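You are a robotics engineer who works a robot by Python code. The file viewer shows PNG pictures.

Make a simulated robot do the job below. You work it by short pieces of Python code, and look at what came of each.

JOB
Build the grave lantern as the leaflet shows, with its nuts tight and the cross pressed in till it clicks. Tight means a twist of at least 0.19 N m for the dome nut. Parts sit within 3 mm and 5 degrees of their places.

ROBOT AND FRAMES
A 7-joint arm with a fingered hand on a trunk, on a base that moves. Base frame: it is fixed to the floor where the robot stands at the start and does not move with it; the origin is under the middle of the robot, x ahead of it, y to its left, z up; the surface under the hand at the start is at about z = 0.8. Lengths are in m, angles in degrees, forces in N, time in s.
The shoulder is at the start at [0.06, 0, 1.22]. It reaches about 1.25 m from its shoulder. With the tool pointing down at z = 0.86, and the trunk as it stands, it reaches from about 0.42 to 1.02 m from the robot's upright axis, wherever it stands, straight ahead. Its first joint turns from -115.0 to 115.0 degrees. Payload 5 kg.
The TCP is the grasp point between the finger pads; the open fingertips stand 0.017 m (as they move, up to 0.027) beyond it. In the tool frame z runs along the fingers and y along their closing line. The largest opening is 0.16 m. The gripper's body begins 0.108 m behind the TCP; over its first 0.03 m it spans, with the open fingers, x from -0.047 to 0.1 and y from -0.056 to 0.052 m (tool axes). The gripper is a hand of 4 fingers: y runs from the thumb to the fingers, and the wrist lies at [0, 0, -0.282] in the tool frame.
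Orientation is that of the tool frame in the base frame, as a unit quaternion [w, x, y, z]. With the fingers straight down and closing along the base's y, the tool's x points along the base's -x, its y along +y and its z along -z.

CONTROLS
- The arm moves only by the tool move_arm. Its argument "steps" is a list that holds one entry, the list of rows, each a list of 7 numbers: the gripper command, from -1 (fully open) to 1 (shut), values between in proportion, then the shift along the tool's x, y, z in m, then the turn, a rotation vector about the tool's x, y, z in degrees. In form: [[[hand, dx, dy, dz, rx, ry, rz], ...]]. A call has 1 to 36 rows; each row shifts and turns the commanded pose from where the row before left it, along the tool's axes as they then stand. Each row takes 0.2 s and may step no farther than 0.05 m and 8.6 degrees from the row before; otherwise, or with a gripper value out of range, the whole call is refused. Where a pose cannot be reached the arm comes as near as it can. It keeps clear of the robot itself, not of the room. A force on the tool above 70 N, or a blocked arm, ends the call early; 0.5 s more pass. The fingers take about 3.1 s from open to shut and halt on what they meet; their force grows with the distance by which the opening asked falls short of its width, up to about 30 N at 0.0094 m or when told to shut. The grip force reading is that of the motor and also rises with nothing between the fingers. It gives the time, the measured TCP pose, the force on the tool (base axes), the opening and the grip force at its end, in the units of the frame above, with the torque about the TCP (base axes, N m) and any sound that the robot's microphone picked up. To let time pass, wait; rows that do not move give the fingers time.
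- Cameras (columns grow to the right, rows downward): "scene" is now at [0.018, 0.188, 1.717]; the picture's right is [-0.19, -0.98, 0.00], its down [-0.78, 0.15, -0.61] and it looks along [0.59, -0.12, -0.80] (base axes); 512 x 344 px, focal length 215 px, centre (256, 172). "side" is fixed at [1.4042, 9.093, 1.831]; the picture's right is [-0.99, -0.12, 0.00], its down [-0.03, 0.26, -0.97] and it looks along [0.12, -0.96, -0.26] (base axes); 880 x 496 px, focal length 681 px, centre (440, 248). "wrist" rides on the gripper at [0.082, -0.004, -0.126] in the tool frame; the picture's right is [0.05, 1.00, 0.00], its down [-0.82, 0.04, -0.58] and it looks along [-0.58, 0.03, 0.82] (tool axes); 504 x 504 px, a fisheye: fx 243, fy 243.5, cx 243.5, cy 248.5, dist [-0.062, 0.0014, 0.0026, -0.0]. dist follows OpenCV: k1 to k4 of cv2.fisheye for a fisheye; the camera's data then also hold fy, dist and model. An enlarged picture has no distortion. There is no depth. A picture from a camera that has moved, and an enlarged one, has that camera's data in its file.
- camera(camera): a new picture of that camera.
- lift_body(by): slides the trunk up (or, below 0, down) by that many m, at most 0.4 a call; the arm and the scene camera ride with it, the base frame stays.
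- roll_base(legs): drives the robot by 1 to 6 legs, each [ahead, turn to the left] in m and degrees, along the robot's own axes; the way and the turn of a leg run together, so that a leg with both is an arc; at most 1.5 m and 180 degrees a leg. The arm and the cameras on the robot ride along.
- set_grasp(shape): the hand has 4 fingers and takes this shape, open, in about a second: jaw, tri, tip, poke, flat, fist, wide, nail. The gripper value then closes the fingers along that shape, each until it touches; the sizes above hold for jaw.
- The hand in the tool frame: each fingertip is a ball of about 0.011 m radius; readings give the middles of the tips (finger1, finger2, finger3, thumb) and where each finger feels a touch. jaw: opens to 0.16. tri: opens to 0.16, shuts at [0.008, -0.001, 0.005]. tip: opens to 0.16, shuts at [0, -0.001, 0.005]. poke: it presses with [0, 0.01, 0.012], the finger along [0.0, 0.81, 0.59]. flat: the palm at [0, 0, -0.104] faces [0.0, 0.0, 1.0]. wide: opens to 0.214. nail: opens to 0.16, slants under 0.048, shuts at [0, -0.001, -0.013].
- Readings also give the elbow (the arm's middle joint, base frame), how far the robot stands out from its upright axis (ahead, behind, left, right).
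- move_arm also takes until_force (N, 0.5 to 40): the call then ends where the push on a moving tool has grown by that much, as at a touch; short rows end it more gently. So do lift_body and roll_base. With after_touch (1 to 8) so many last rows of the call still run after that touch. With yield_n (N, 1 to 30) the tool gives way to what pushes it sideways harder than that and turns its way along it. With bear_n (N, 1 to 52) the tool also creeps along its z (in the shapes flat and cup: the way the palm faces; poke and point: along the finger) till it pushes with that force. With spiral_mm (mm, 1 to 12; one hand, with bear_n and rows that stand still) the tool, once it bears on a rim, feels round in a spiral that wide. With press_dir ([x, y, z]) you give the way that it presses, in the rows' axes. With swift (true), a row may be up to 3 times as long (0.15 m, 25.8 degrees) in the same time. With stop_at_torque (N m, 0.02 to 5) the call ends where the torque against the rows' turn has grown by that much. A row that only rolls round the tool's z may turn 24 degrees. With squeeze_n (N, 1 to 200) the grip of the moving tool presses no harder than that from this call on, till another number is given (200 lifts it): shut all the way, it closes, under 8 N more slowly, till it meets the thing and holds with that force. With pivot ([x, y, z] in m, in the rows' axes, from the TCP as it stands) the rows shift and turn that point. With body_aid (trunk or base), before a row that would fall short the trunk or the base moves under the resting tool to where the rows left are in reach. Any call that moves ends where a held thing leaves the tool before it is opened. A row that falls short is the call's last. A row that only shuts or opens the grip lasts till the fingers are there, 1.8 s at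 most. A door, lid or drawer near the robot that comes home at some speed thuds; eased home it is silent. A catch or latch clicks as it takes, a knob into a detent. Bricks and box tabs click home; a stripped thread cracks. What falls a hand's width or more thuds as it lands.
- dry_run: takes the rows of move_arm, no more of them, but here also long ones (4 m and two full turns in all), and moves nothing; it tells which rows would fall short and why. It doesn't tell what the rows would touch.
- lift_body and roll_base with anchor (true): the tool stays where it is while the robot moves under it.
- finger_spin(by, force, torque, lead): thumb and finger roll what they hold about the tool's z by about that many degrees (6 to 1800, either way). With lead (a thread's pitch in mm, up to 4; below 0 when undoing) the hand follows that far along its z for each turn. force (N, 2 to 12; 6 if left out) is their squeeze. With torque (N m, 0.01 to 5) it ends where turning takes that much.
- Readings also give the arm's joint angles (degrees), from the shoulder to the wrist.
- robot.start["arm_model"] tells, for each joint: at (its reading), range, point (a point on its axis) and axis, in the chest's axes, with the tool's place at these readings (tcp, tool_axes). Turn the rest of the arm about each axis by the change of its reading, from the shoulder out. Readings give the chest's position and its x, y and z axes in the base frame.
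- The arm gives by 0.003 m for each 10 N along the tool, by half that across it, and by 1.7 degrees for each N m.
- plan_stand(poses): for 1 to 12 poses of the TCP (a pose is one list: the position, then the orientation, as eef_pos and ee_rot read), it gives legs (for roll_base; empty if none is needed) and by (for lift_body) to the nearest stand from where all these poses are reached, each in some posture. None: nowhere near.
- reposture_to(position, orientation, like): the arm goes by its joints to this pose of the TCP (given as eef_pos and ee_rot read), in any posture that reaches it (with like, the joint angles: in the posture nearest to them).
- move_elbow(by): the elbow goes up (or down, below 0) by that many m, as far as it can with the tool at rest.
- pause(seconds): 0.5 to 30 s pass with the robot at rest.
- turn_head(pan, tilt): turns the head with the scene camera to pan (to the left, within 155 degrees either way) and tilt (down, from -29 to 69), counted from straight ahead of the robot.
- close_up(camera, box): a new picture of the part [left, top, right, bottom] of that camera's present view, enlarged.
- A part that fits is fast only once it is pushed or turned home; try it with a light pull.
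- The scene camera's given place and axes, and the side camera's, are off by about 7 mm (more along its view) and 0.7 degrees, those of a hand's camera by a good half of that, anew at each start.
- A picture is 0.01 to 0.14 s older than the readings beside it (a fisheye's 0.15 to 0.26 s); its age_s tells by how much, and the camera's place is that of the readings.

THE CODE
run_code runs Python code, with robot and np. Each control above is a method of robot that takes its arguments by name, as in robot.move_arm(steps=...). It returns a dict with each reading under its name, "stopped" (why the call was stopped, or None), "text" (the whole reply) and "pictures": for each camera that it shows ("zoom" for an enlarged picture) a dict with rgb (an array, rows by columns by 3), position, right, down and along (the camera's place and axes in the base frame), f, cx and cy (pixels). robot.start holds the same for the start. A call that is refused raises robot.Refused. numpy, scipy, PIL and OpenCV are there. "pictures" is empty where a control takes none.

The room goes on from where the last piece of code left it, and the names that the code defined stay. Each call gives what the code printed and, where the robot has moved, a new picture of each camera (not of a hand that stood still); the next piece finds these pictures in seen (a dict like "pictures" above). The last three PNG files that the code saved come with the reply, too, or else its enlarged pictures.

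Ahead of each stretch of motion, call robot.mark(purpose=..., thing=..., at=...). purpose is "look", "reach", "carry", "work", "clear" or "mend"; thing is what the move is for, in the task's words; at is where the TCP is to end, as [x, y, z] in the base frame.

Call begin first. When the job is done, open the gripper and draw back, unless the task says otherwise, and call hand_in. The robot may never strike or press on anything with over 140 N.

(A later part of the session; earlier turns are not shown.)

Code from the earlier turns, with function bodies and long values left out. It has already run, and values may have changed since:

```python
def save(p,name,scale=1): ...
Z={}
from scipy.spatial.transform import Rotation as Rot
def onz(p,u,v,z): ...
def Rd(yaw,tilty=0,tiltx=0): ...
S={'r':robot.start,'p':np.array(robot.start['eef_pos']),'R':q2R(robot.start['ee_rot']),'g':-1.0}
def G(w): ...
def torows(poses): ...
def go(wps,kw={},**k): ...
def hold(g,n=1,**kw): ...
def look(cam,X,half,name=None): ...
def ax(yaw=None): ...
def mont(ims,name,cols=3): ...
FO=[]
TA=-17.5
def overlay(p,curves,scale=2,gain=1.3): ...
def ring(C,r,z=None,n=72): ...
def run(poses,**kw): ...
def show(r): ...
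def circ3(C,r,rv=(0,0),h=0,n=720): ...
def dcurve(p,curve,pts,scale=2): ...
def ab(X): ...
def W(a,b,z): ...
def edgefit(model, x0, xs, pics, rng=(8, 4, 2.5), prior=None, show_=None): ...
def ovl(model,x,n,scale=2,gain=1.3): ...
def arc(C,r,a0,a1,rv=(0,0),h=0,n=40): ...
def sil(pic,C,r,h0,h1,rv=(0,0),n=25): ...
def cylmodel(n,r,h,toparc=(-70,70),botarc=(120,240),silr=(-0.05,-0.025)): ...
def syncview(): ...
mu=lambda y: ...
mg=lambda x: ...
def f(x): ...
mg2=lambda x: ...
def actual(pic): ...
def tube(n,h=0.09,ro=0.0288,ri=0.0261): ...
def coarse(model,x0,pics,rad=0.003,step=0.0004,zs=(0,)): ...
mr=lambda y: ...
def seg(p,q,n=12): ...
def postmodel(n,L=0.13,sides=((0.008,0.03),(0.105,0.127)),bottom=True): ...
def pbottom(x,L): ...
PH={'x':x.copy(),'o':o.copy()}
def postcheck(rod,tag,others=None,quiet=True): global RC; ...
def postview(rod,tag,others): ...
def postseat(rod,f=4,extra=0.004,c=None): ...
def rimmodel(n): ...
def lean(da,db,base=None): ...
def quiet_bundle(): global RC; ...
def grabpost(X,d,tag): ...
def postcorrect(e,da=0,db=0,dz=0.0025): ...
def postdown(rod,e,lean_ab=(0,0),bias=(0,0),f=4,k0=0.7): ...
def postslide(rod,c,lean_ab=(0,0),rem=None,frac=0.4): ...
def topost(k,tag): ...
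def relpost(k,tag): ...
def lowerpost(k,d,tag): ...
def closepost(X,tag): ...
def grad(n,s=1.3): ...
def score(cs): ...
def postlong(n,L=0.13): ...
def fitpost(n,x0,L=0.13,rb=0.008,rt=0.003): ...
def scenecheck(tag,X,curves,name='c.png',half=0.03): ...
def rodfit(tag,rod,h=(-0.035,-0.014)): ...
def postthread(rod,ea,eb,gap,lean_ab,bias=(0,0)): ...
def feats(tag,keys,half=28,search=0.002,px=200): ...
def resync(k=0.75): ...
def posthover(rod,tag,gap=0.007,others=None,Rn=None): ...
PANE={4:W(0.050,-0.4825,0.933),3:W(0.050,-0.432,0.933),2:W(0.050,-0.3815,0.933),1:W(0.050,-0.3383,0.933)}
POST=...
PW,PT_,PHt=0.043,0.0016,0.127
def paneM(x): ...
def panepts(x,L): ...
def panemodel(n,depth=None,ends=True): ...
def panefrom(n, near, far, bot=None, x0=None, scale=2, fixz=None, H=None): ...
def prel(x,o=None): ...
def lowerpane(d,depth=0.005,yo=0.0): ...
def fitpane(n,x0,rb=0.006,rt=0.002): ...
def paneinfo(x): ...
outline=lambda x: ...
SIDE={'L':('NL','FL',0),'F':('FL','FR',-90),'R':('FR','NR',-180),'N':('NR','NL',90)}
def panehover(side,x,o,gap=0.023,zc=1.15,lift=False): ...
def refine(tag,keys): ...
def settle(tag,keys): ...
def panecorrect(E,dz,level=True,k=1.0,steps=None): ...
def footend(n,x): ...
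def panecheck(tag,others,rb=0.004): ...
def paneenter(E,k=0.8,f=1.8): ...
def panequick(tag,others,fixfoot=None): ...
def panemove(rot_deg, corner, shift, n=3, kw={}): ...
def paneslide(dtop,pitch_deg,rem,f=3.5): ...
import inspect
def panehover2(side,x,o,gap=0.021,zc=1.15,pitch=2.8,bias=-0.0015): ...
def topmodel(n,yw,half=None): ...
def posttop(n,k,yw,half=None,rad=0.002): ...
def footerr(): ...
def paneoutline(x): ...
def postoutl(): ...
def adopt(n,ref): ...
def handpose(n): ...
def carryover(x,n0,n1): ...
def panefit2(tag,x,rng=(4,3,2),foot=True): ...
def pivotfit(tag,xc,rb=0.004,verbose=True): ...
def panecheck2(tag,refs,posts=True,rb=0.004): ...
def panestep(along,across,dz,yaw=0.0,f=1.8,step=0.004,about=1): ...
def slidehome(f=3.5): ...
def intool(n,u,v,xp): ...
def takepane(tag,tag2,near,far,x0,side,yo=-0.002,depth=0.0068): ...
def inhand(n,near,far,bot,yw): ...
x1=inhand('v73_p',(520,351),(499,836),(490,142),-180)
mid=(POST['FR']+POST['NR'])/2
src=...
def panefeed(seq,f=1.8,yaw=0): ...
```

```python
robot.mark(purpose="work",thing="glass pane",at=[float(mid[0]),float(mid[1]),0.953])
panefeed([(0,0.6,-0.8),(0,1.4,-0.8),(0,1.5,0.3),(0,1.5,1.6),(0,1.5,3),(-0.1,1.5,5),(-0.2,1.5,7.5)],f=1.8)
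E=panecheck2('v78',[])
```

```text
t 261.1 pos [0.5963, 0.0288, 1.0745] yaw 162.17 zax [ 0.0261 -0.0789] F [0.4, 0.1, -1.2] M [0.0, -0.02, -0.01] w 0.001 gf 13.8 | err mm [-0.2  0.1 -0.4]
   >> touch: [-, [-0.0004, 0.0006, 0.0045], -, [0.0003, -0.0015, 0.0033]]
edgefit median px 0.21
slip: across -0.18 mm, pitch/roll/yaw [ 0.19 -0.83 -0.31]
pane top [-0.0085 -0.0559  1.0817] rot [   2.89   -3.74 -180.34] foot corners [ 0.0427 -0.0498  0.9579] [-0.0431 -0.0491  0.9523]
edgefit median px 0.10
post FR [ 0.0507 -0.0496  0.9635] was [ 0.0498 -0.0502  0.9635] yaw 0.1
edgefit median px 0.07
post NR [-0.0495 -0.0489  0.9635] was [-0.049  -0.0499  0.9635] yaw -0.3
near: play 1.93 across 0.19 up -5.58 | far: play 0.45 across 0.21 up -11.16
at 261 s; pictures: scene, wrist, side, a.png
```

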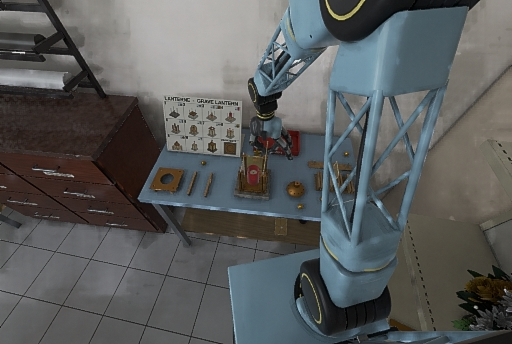

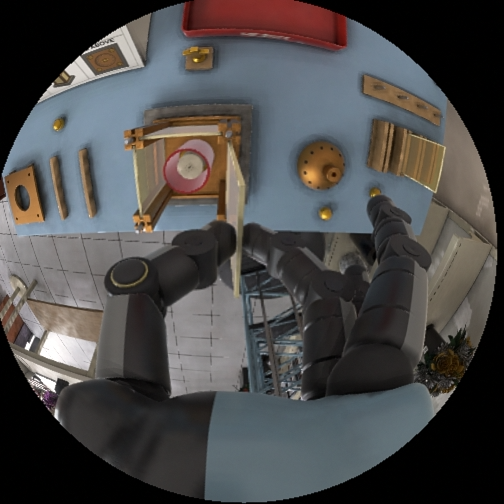

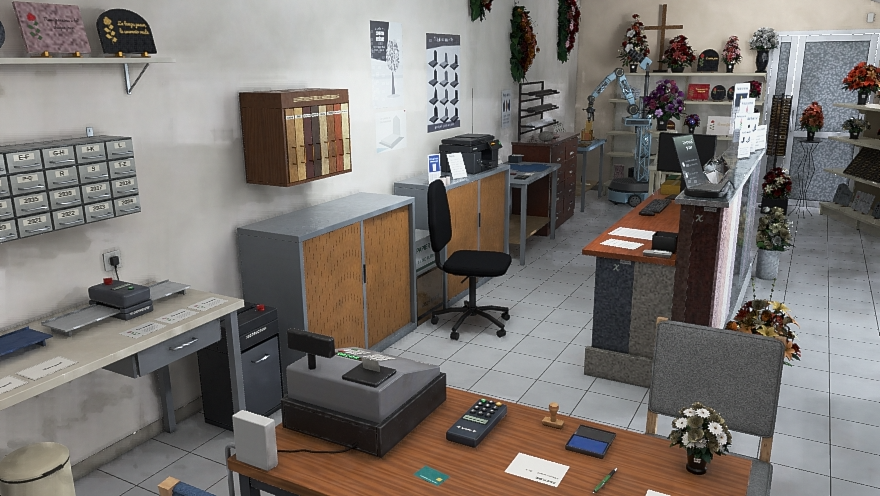

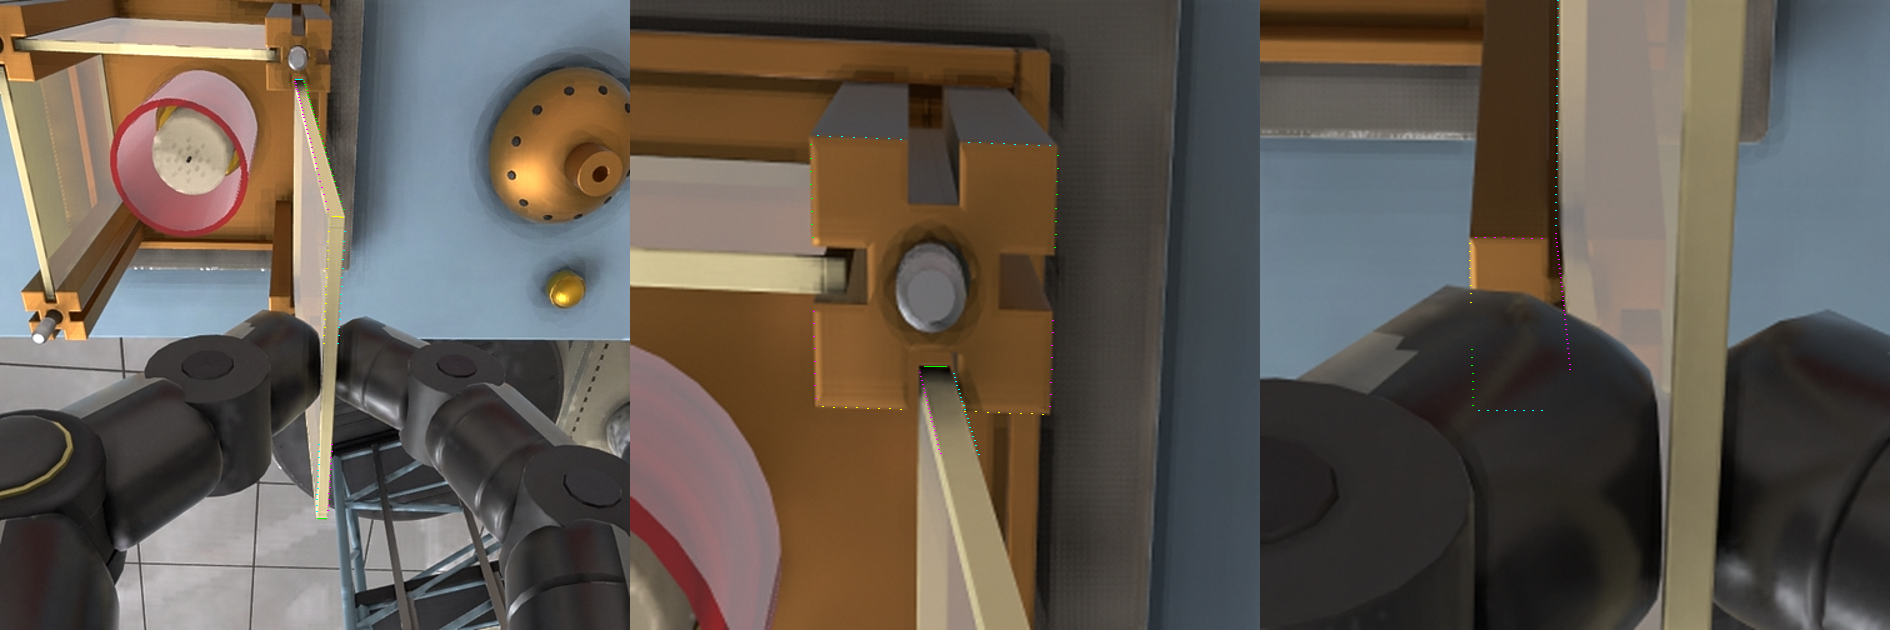

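```python
r=slidehome()
z=look('wrist',np.array(S['r']['eef_pos'])-[0,0,0.01],110,'v79_p'); save(z,'a.png',2)
```

```text
dtop -9.015095182450493 -6.599231174866439 pitch 3.738782956196675 rem 0.1211954117487003
t 267.4 pos [0.6067, 0.0309, 0.9545] yaw 162.42 zax [-0.0401 -0.0626] F [-0.8, -0.3, 0.7] M [-0.02, -0.03, -0.02] w 0.0011 gf 14.0 | err mm [-0.3 -1.4  0. ]
   >> touch: [-, [-0.0003, 0.0011, 0.0055], -, [-0.0006, -0.0022, 0.0041]]
   >> stopped in row 28: the force on the tool changed by as much as was asked; the commanded pose now lies on the row's line, as far along as the tool got
at 267 s; pictures: scene, wrist, side, a.png
```

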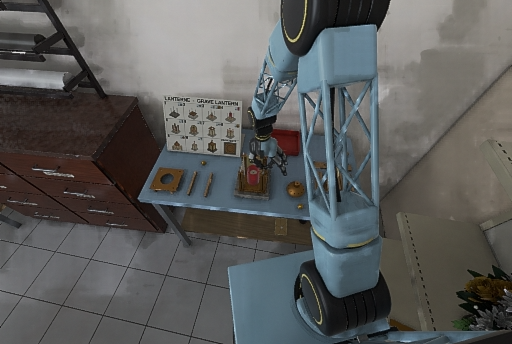

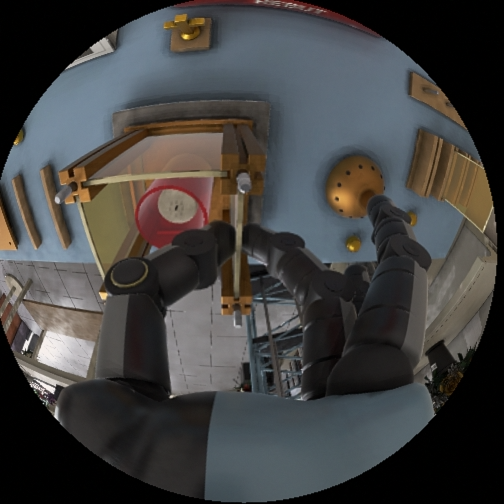

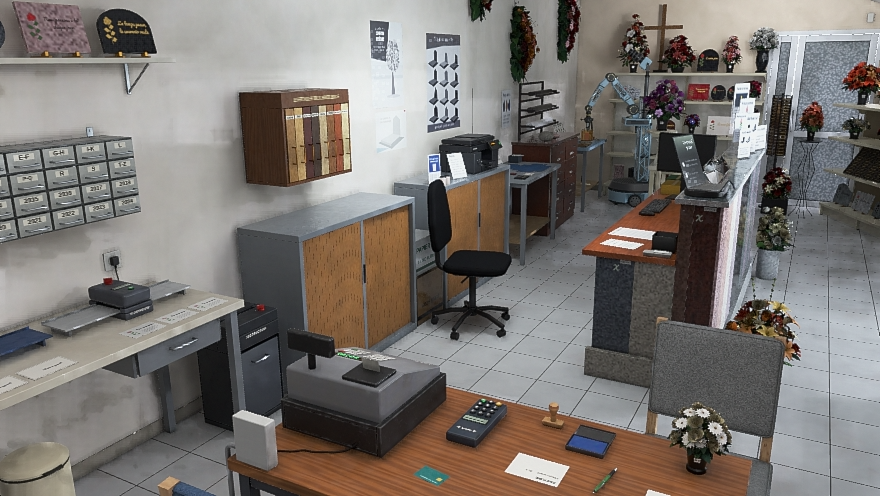

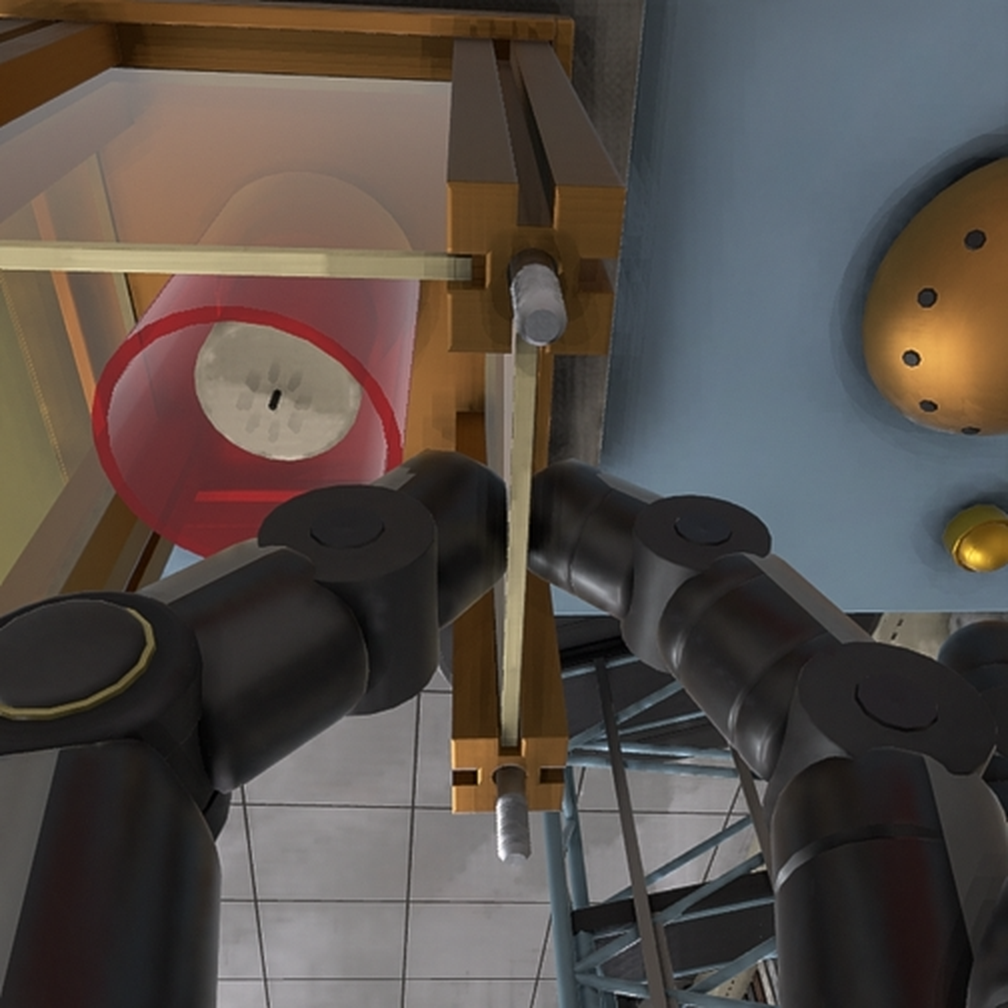

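```python
print([l for l in S['r']['text'].split('\n') if l.startswith('joint')])
p0=S['p'].copy(); t=W(0.05,-0.3875,0.958); n_=W(-0.05,0,0.953)
ps=[(p0+[0,0,0.08],Rd(TA-180),1),(t,Rd(TA-180),1),(t+[0,0,0.19],Rd(TA-190),1),(n_+[0,0,0.19],Rd(TA-270),1),(n_,Rd(TA-270)*Rot.from_euler('x',-4,degrees=True),1),(n_,Rd(TA-280),1)]
print(robot.dry_run(steps=[torows(ps)])['text'])
```

```text
['joint angles: [-3.3, 32.2, 2.0, 119.3, -8.4, 31.5, 120.0]', "joints allow a turn about the tool's z of: [120.0, -340.0]"]
every row is in reach
fingertips at the last pose, as now bent (base frame): [[0.477, 0.11, 0.948], [0.568, 0.097, 0.946], [0.506, 0.163, 0.947], [0.586, 0.088, 0.949]]
at 267 s; pictures: scene, wrist, side
```

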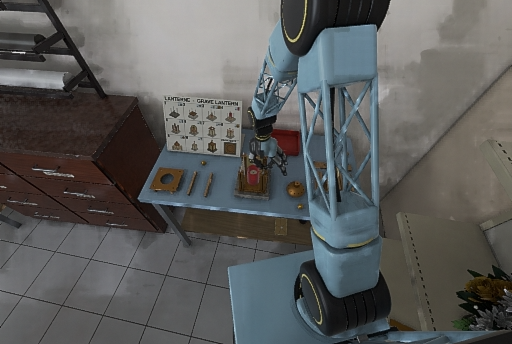

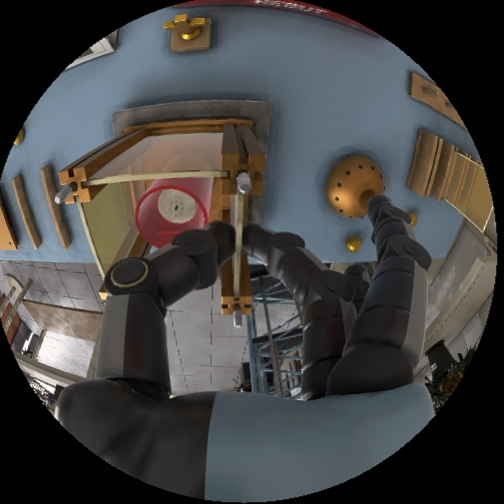

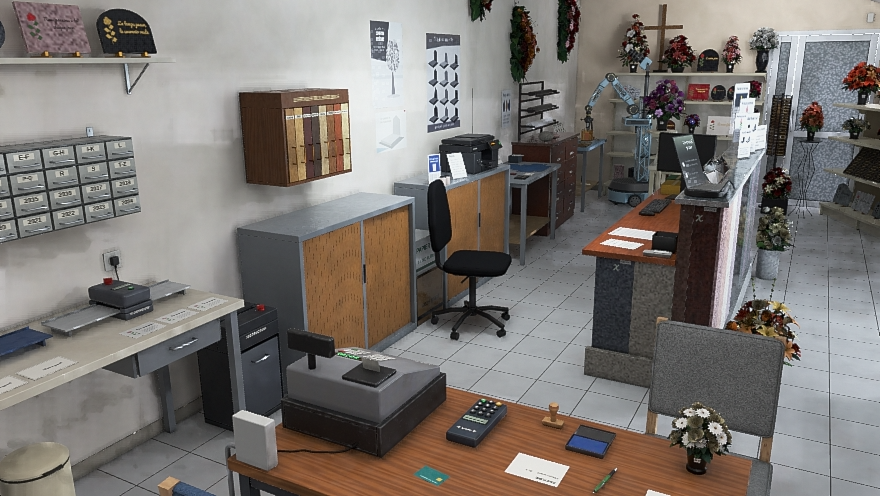

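```python
SIDE['N']=('NR','NL',-270)
robot.mark(purpose="clear",thing="glass pane",at=[float(p0[0]),float(p0[1]),1.02])
hold(G(0.014),1)
robot.mark(purpose="reach",thing="glass pane",at=[float(t[0]),float(t[1]),0.926])
t=W(0.0485,-0.3885,0.958)
go([(p0+[0,0,0.03],S['R']),(np.r_[p0[:2],1.035],Rd(TA-180.2)),(np.r_[t[:2],1.02],None),(t,None)],rad=0.045,v=0.04,acc=0.009,w=8.3)
z=look('wrist',PANE[2]-[0,0,0.02],90,'v80_p')
x0=np.r_[W(0.0495,-0.390,0.933),np.radians(2),0,-np.pi]
ovl(panemodel('v80_p'),x0,'v80_p',2).save('a.png')
```

```text
t 268.9 pos [0.6068, 0.031, 0.9542] yaw 162.44 zax [-0.0417 -0.0603] F [-0.2, 0.8, -0.3] M [0.01, 0.01, -0.03] w 0.0149 gf 0.1 | err mm [-0.2 -1.3 -0.3]
   >> mean force: [-0.01, 0.03, 0.56]
t 272.5 pos [0.5531, -0.3069, 0.956] yaw 162.39 zax [ 0.004  -0.0006] F [0.5, 0.1, 1.2] M [0.01, -0.02, 0.01] w 0.0149 gf 0.1 | err mm [ 1.3 -0.5 -2. ]
at 273 s; pictures: scene, wrist, side, a.png
```

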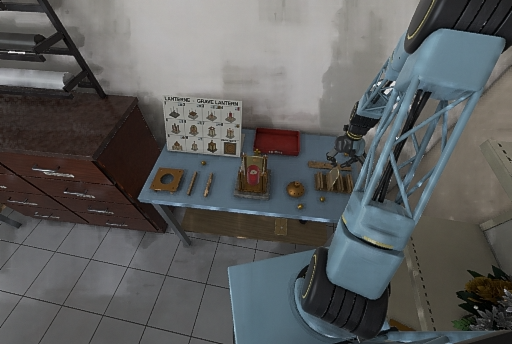

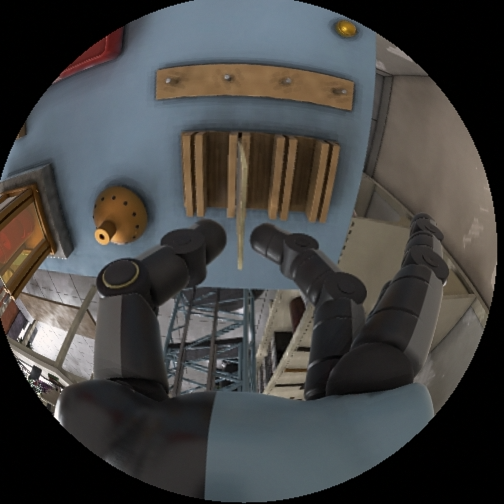

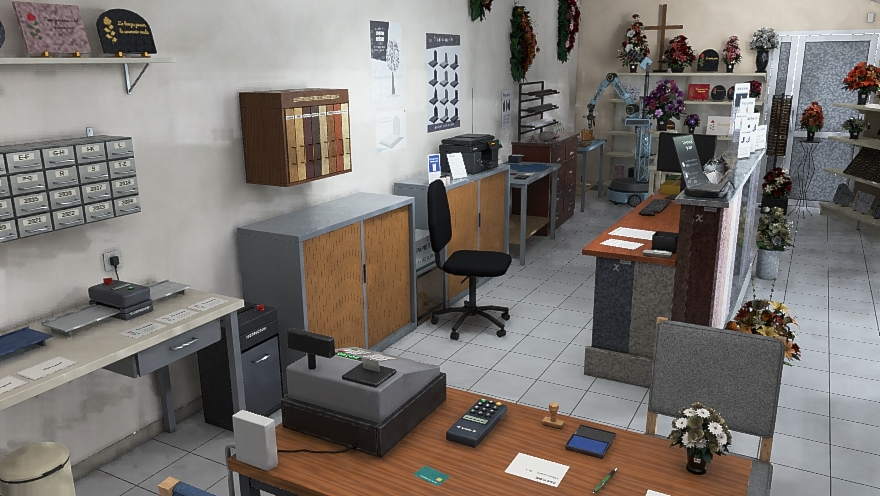

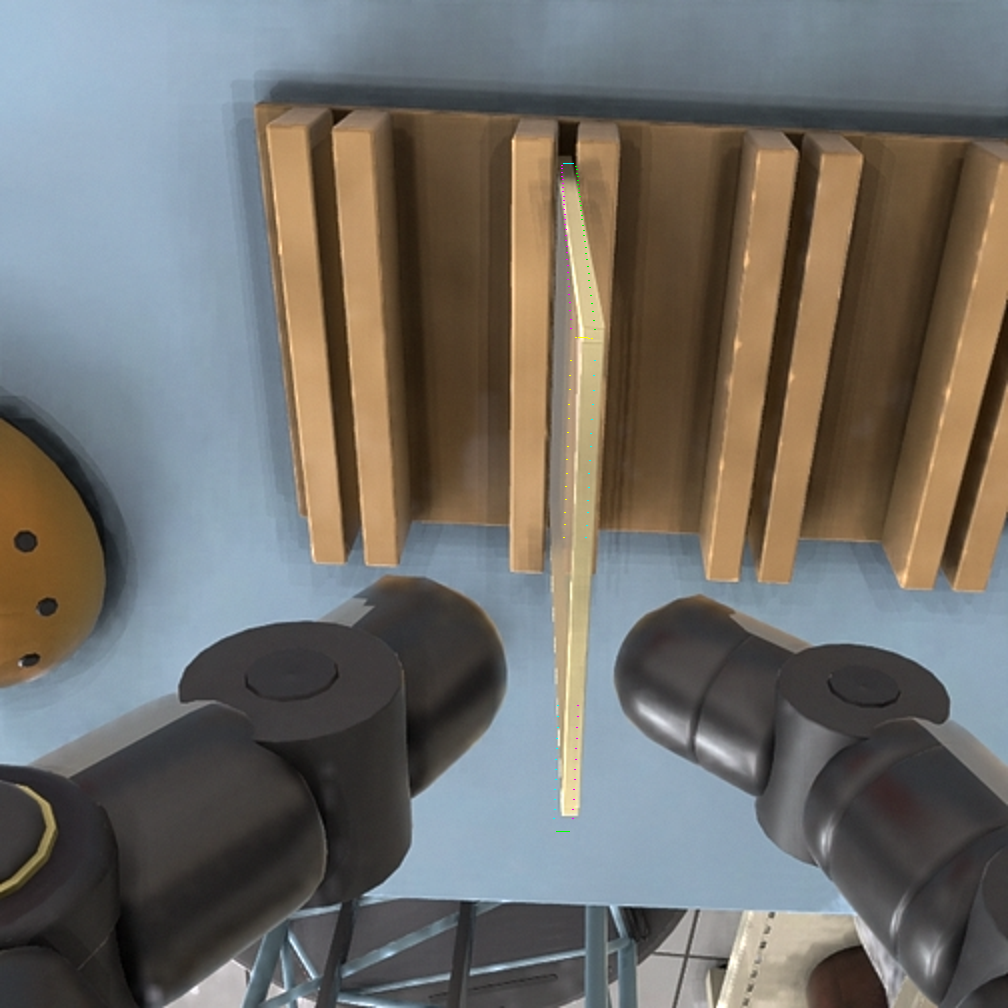

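```python
x=takepane('v80','v81',(593,328),(570,816),x0,'N',yo=0.002)
save(Z['v81_p'],'a.png',2)
```

```text
pane top [ 0.0496 -0.3913  0.9288] rot [   2.      0.   -179.99] foot corners [ 0.0926 -0.3868  0.8018] [ 0.0066 -0.3868  0.8018]
pane top [ 0.0496 -0.3913  0.9288] rot [   2.        0.     -179.9898] in tool mm [-0.4078  2.6782 27.2462]
Traceback (most recent call last):
  File "code121", line 2, in <module>
    x=takepane('v80','v81',(593,328),(570,816),x0,'N',yo=0.002)
  File "code111", line 3, in takepane
    x=panefrom(tag+'_p',near,far,None,x0); paneinfo(x); d=prel(x); assert abs(x[2]-0.933)<0.0035
                                                                          ^^^^^^^^^^^^^^^^^^^^^^
AssertionError
at 273 s; pictures: none, as the robot has not moved
```

```python
x=panefrom('v80_p',(593,328),(570,816),(567,156),x0); paneinfo(x); prel(x)
# rack wall length gives the true height of the camera over the rack
for n,pts in (('v80_p',[(513,137),(511,571),(766,145),(757,581)]),('v72_p',[(324,129),(349,566),(571,139),(550,576)])):
    Q=[ab(onz(Z[n],u/2,v/2,0.835)) for u,v in pts]; print(n,np.round(Q,4).tolist(),Z[n]['position'],Z[n]['rd']['eef_pos'])
x=panefrom('v72_p',(215,319),(215,319),None,x0) if False else x
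print(ab(onz(Z['v72_p'],217/2,320/2,0.933)),ab(onz(Z['v80_p'],593/2,328/2,0.933)))
look('wrist',PANE[2]-[0,0,0.02],90,'v80b_p'); print(Z['v80b_p']['position'])
save(look('wrist',W(0.092,-0.391,0.93),25),'a.png',1.5); save(look('wrist',W(0.007,-0.391,0.93),25),'b.png',1.5)
```

```text
pane top [ 0.0498 -0.3913  0.9292] rot [   2.74   -0.28 -179.98] foot corners [ 0.0934 -0.3852  0.8025] [ 0.0074 -0.3852  0.8021]
pane top [ 0.0498 -0.3913  0.9292] rot [   2.7407   -0.2801 -179.9796] in tool mm [-0.2162  2.6721 26.8128]
v80_p [[0.1015, -0.3749, 0.835], [0.0051, -0.3751, 0.835], [0.1023, -0.4249, 0.835], [0.0052, -0.436, 0.835]] [ 0.6328 -0.3281  1.0824] [0.5531, -0.3069, 0.956]
v72_p [[0.0992, -0.389, 0.835], [0.002, -0.3886, 0.835], [0.1, -0.4376, 0.835], [0.0021, -0.4382, 0.835]] [ 0.6199 -0.3719  1.082 ] [0.5414, -0.3508, 0.9571]
[ 0.0916 -0.3917  0.933 ] [ 0.0938 -0.3912  0.933 ]
[ 0.6328 -0.3281  1.0824]
at 273 s; pictures: a.png, b.png
```

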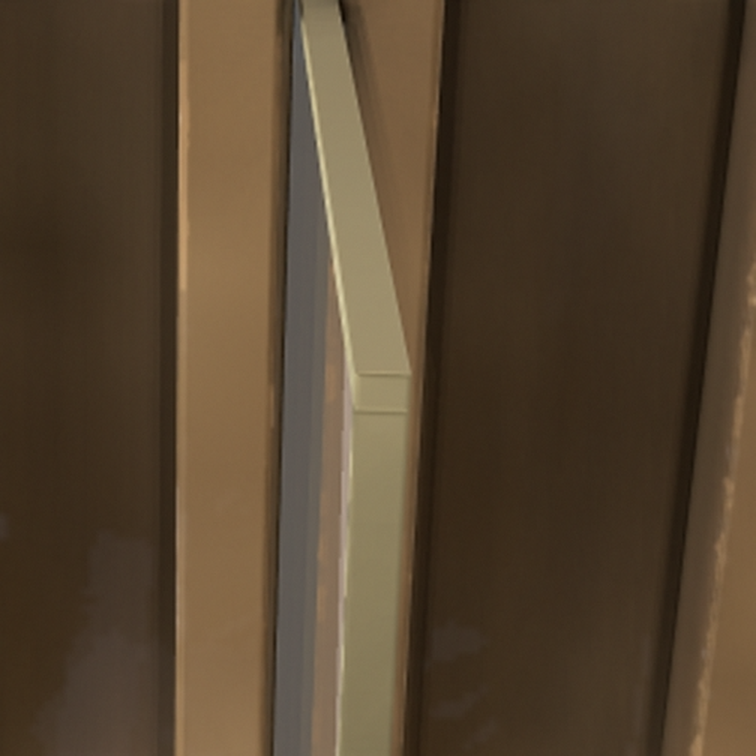

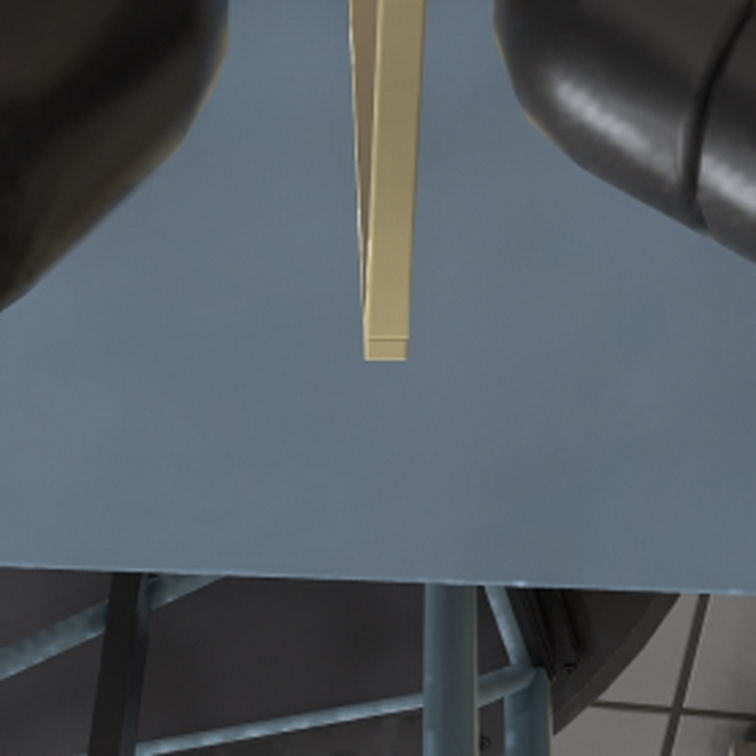

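```python
exec(inspect.getsource(takepane).replace("<0.0035","<0.005"))
x=takepane('v80','v81',(593,328),(570,816),x0,'N',yo=0.002,depth=0.006)
save(Z['v81_p'],'a.png',2)
```

```text
pane top [ 0.0496 -0.3913  0.9288] rot [   2.      0.   -179.99] foot corners [ 0.0926 -0.3868  0.8018] [ 0.0066 -0.3868  0.8018]
pane top [ 0.0496 -0.3913  0.9288] rot [   2.        0.     -179.9898] in tool mm [-0.4078  2.6782 27.2462]
t 274.5 pos [0.5525, -0.3085, 0.9239] yaw 162.28 zax [ 0.0036 -0.0026] F [0.5, -0.3, -0.9] M [-0.04, -0.02, -0.02] w 0.0149 gf 0.1 | err mm [ 1.2 -1.6 -0.9]
t 276.0 pos [0.5525, -0.3085, 0.9238] yaw 162.39 zax [ 0.0036 -0.0026] F [0.6, 0.3, -0.8] M [0.0, -0.01, 0.01] w 0.0 gf 14.0 | err mm [ 1.2 -1.6 -1. ]
   >> mean force: [0.03, 0.02, -0.08]
   >> touch: [-, [-0.0004, 0.0021, 0.0047], -, [-0.0001, -0.0001, 0.004]]
t 277.9 pos [0.5529, -0.3085, 0.9842] yaw 162.39 zax [ 0.0036 -0.0026] F [0.2, -1.0, -1.5] M [0.01, -0.03, 0.02] w 0.0 gf 14.1 | err mm [ 1.6 -1.6 -0.6]
   >> touch: [-, [-0.0003, 0.0015, 0.0052], -, [-0.0004, -0.0005, 0.0041]]
at 278 s; pictures: scene, wrist, side, a.png
```

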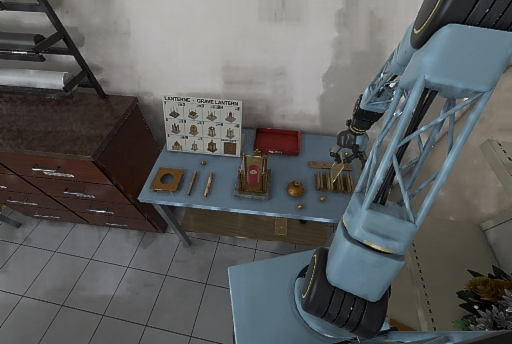

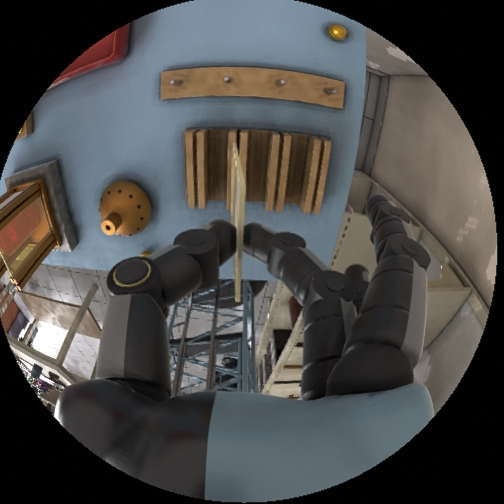

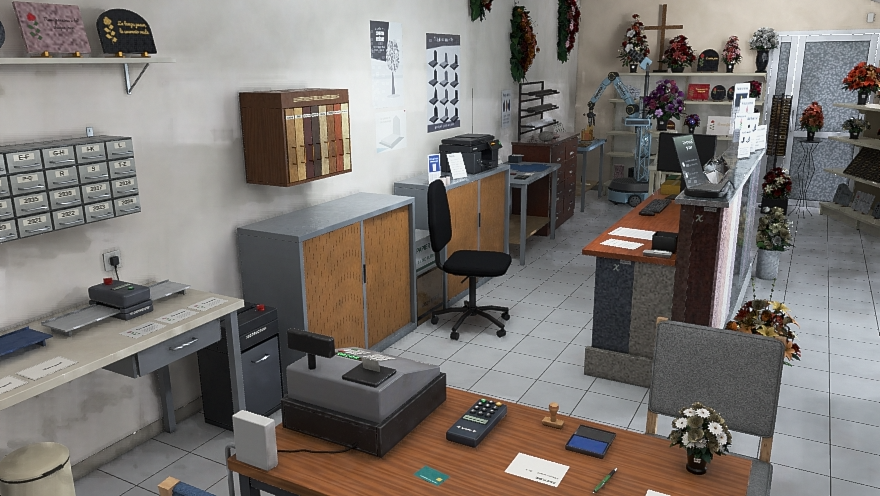

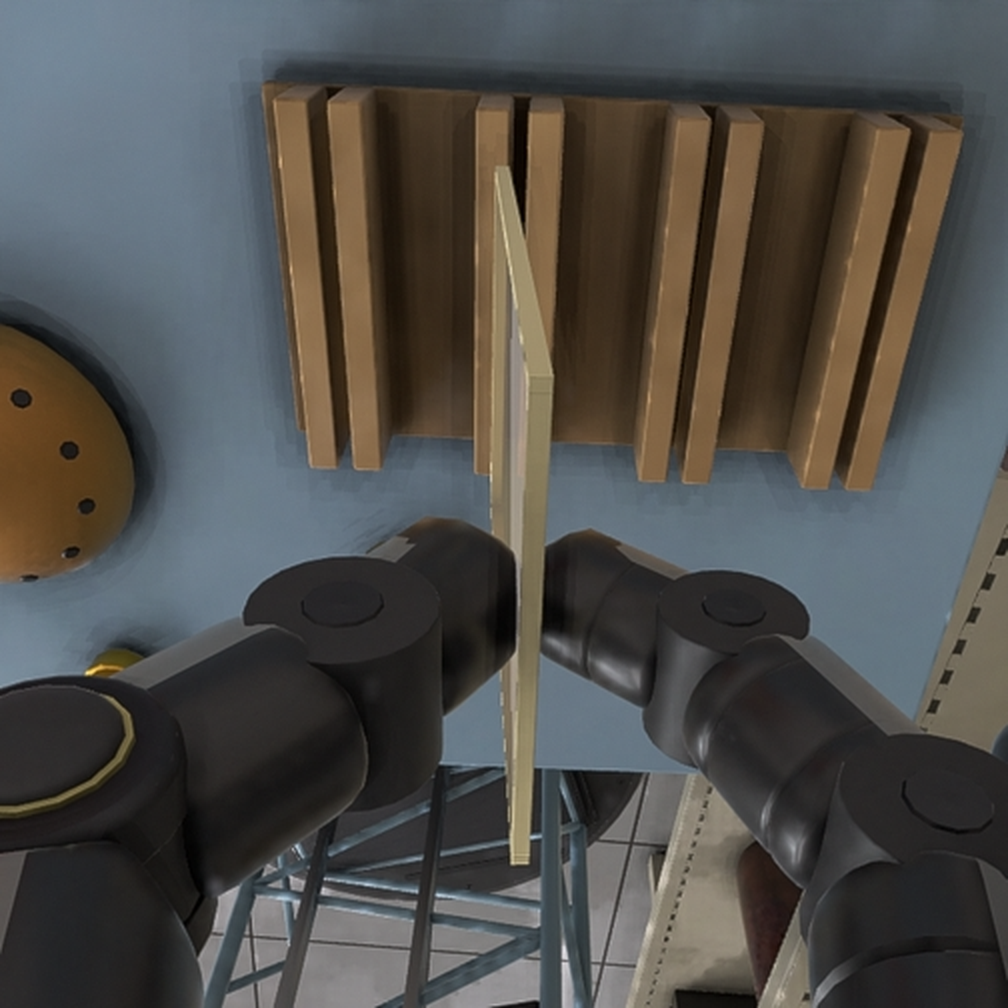

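```python
POST['NR']=W(-0.050,-0.0497,0.9635)
x1=inhand('v81_p',(540,377),(520,864),(502,167),-180)
panehover2('N',x1,np.array(S['r']['eef_pos']),bias=-0.0008)
PH['x']=x1.copy(); PH['ref']='v81_p'
E=panecheck2('v82',['rodFL','rodFR','rodNR'])
print([l for l in S['r']['text'].split('\n') if l.startswith('joint')])
```

```text
edgefit median px 0.22
pane top [ 0.0504 -0.3928  0.9948] rot [   4.73   -0.21 -180.13] foot corners [ 0.0938 -0.3824  0.8684] [ 0.0078 -0.3822  0.8681]
pane top [ 0.0504 -0.3928  0.9948] rot [   4.7287   -0.2073 -180.1326] in tool mm [  0.2502   2.634  -10.6173]
t 284.6 pos [0.5782, 0.0956, 1.1002] yaw 72.14 zax [-0.0913 -0.0172] F [0.1, 0.4, -0.3] M [0.0, 0.01, 0.04] w 0.0 gf 13.5 | err mm [ 0.2 -2.3 -2.4]
   >> touch: [-, [-0.0001, 0.0002, 0.0051], -, [0.0004, -0.0016, 0.0045]]
refs ['rodFL', 'rodFR'] dp [ 0.   0.2 -0.1] [0.12 0.01 0.02]
edgefit median px 0.35
slip: across 1.07 mm, pitch/roll/yaw [0.35 0.05 0.03]
pane top [-0.0468  0.0045  1.1107] rot [  -2.73   -0.01 -270.13] foot corners [-0.0469 -0.0445  0.9859] [-0.0467  0.0414  0.9818]
edgefit median px 0.12
post NR [-0.0494 -0.0497  0.9635] was [-0.05   -0.0497  0.9635] yaw 0.1
edgefit median px 0.06
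post NL [-0.0497  0.0495  0.9635] was [-0.0496  0.0493  0.9635] yaw -0.2
near: play -0.77 across -2.46 up 22.37 | far: play 2.01 across -2.94 up 18.28
['joint angles: [-66.9, 43.9, -76.8, 116.8, 45.5, 66.2, 165.8]', "joints allow a turn about the tool's z of: [20.0, -360.0]"]
at 285 s; pictures: scene, wrist, side, a.png
```

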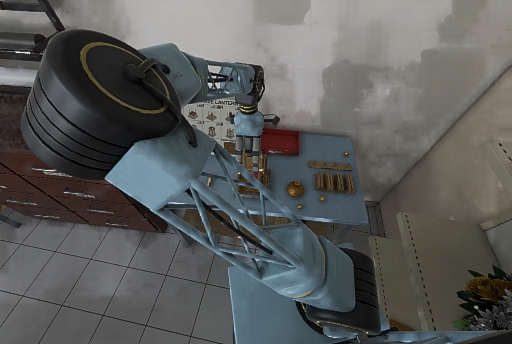

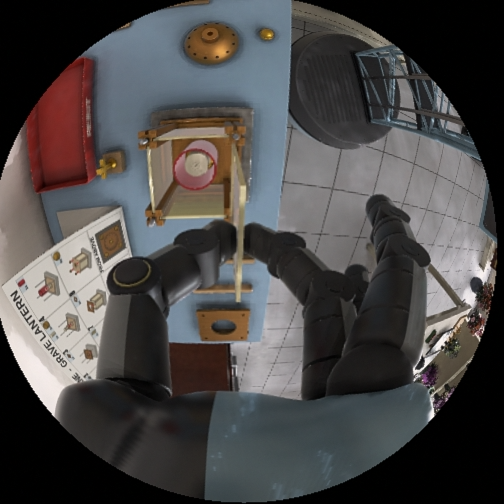

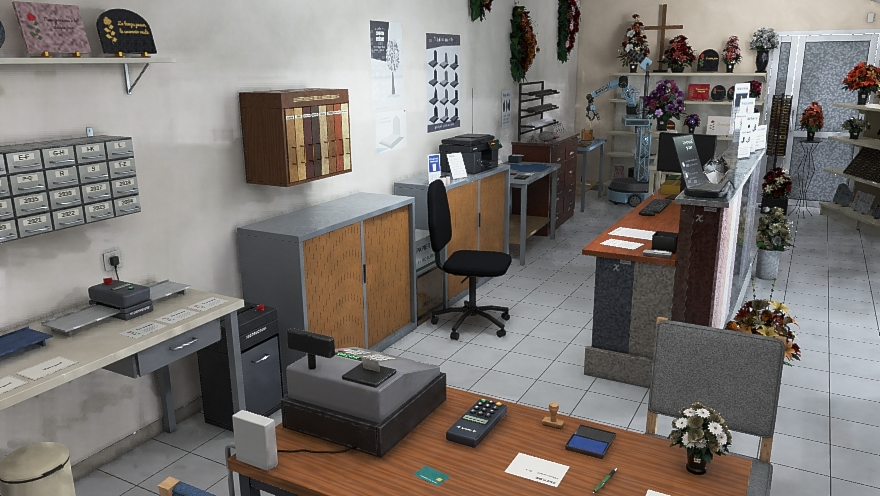

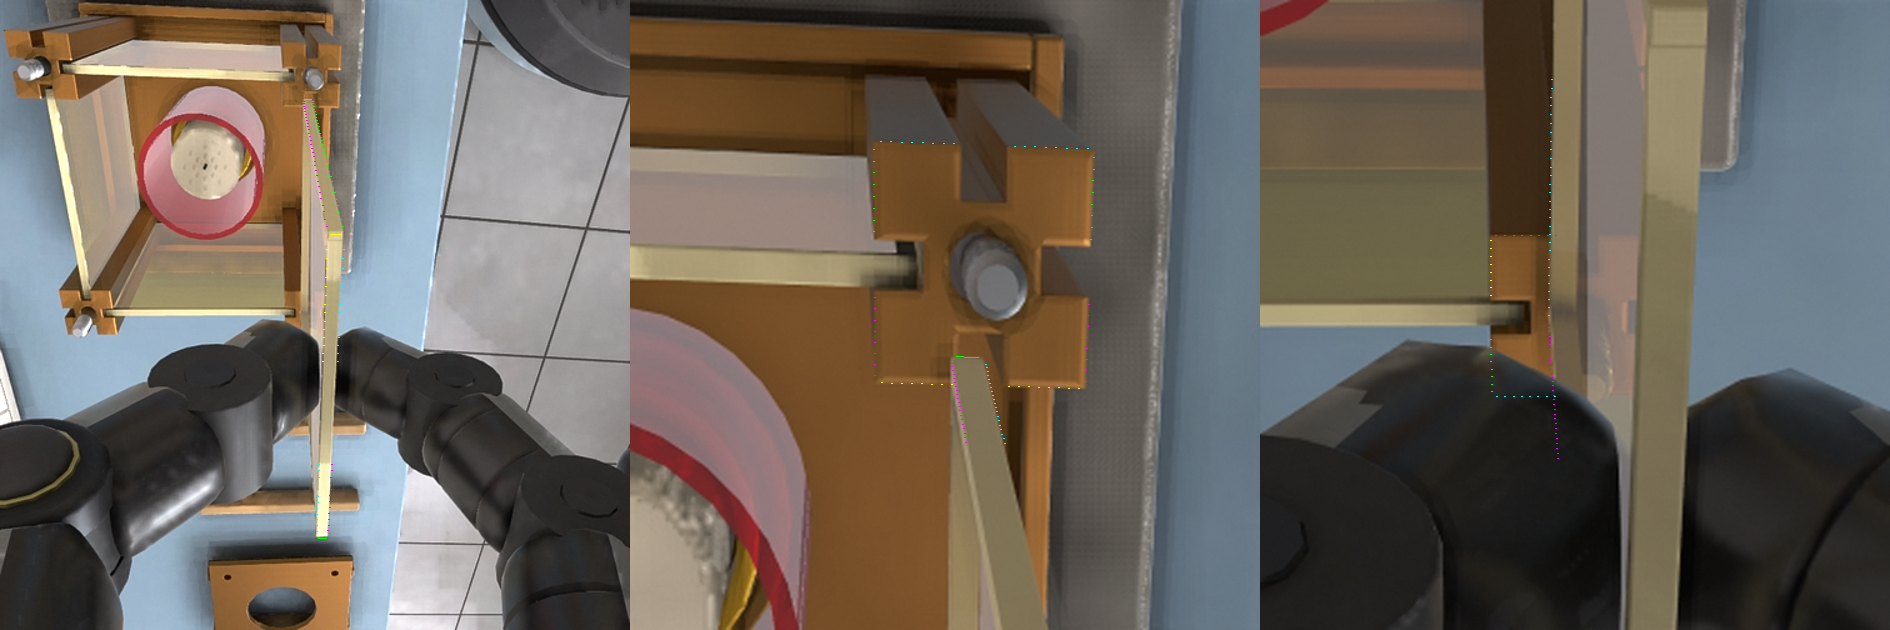

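```python
print(S['r']['elbow'])
mid=(POST['NL']+POST['NR'])/2
robot.mark(purpose="work",thing="glass pane",at=[float(mid[0]),float(mid[1]),0.951])
panestep(0.0003,0.0026,0.0155,yaw=0.2,about=0)
E=panecheck2('v83',[]); print(S['r']['elbow'])
```

```text
[0.2339, 0.3091, 1.5718]
t 285.8 pos [0.5758, 0.0975, 1.0869] yaw 72.71 zax [-0.0917 -0.0204] F [0.1, 0.4, 0.0] M [0.0, 0.02, 0.04] w 0.0 gf 13.7 | err mm [ 0.2 -1.4 -0.2]
   >> touch: [-, [-0.0005, 0.0014, 0.0053], -, [0.0004, -0.001, 0.0036]]
edgefit median px 0.26
slip: across -0.34 mm, pitch/roll/yaw [ 0.43 -0.29  0.15]
pane top [-0.0491  0.0046  1.0962] rot [  -3.4    -0.39 -269.42] foot corners [-0.0478 -0.0458  0.9719] [-0.0486  0.04    0.9668]
edgefit median px 0.26
post NR [-0.0481 -0.0502  0.9635] was [-0.0494 -0.0497  0.9635] yaw -0.1
edgefit median px 0.10
post NL [-0.0483  0.0486  0.9635] was [-0.0497  0.0495  0.9635] yaw -0.2
near: play -1.65 across -0.32 up 8.45 | far: play 2.63 across 0.30 up 3.34
[0.2409, 0.3097, 1.5665]
at 286 s; pictures: scene, wrist, side, a.png
```

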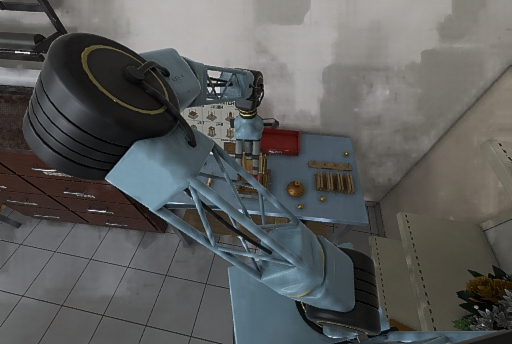

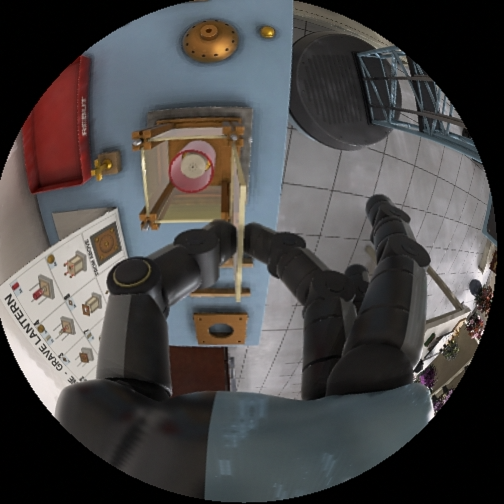

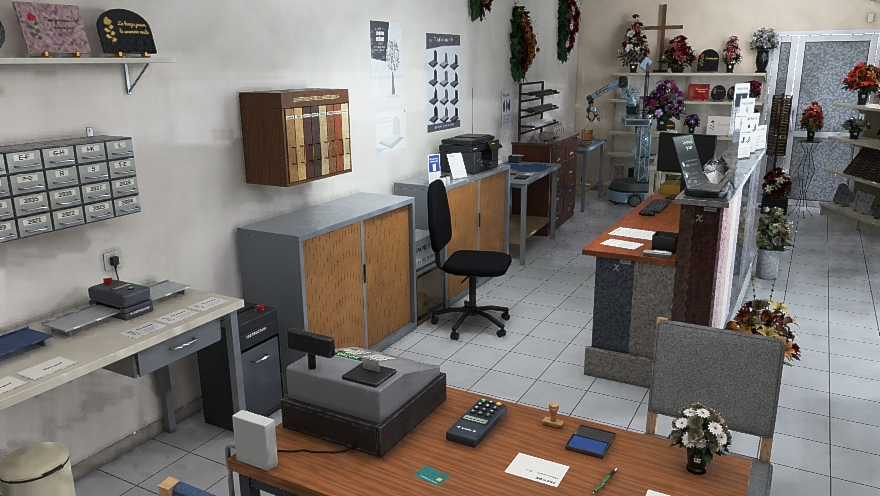

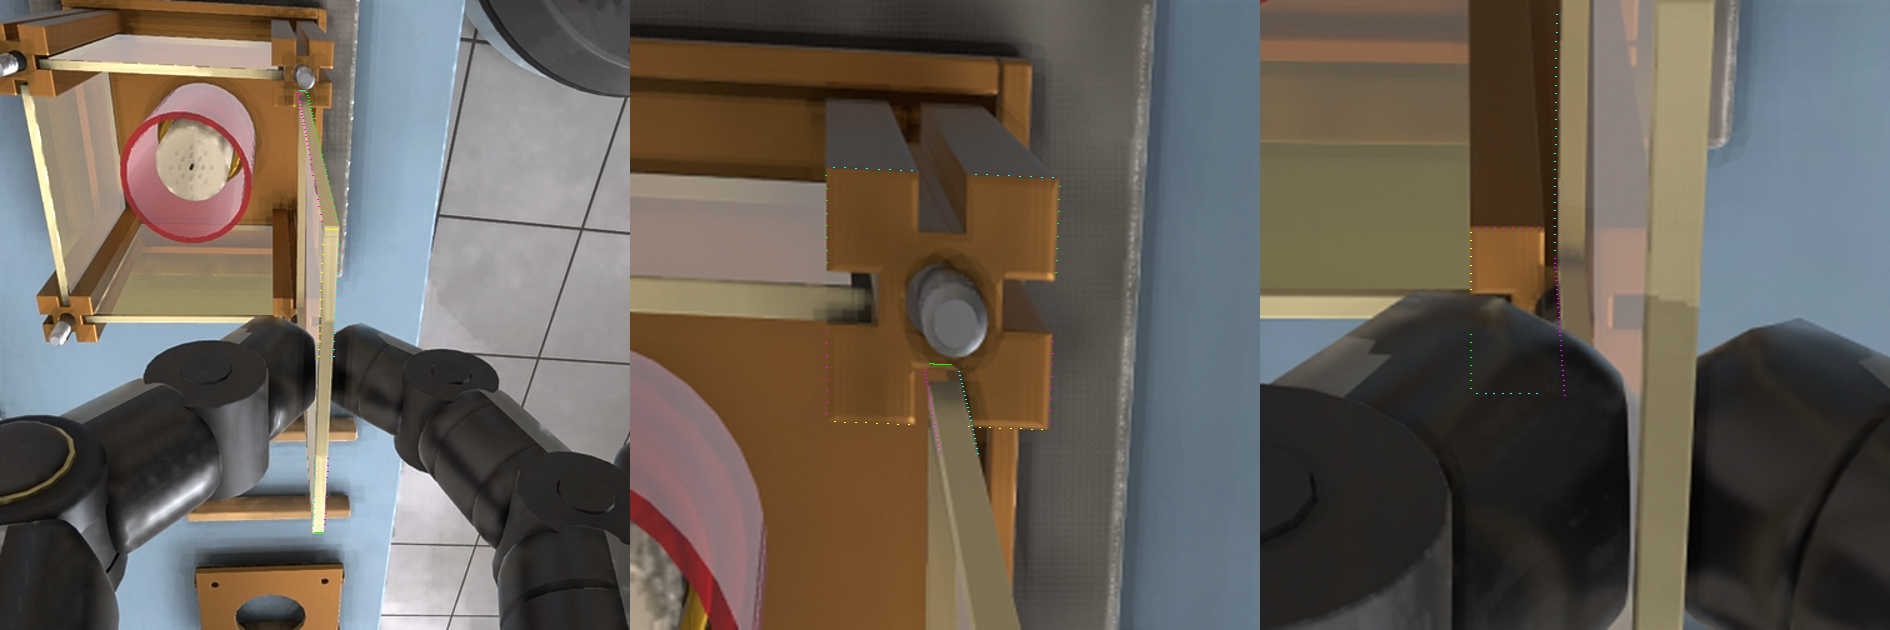

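```python
def footfit(tag,x,uv_end=None):
    # foot edge straight from the two close-ups: across at the near and far corner
    n_,f_,yw=SIDE[PH['side']]; ex,ey=ax(TA+yw)
    def pts(q,L): 
        L=np.array(L,float); X=panepts(x,L); s=(L[:,0]+PW)/(2*PW); return X+((1-s)*q[0]+s*q[1])[:,None]*ey
    m=lambda q:[(tag+'_f',pts(q,seg([-PW,s*PT_,-PHt+0.004],[-PW,s*PT_,-PHt+0.03],20))) for s in(1,-1)]+[(tag+'_g',pts(q,seg([PW-.03,s*PT_,-PHt],[PW-0.008,s*PT_,-PHt],30))) for s in(1,-1)]
    g=np.arange(-.0012,.00121,.0001)
    a=max((score(m([u,0])[:2]),u) for u in g)[1]; b=max((score(m([a,u])[2:]),u) for u in g)[1]
    q=edgefit(m,[a,b],[.001,.001],[tag+'_f',tag+'_g'],rng=(3,2)); print('extra across near/far mm',q*1000)
    mont([ovl(m,q,tag+'_f',1.8,1.2),ovl(m,q,tag+'_g',1.8,1.2)],'b.png'); return q
q=footfit('v83',PH['x'])
z=look('wrist',panepts(PH['x'],[[-PW,0,-PHt]])[0],9,'v83_h'); z2=look('wrist',panepts(PH['x'],[[PW-0.004,0,-PHt]])[0],9,'v83_i')
mont([overlay(z,[panepts(PH['x'],seg([-PW,-PT_,-PHt],[-PW,PT_,-PHt],30))],1.6,1.4),overlay(z2,[panepts(PH['x'],seg([PW,-PT_,-PHt],[PW,PT_,-PHt],30))],1.6,1.4)],'a.png')
```

```text
edgefit median px 0.27
extra across near/far mm [-0.0156  0.5129]
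at 286 s; pictures: b.png, a.png
```

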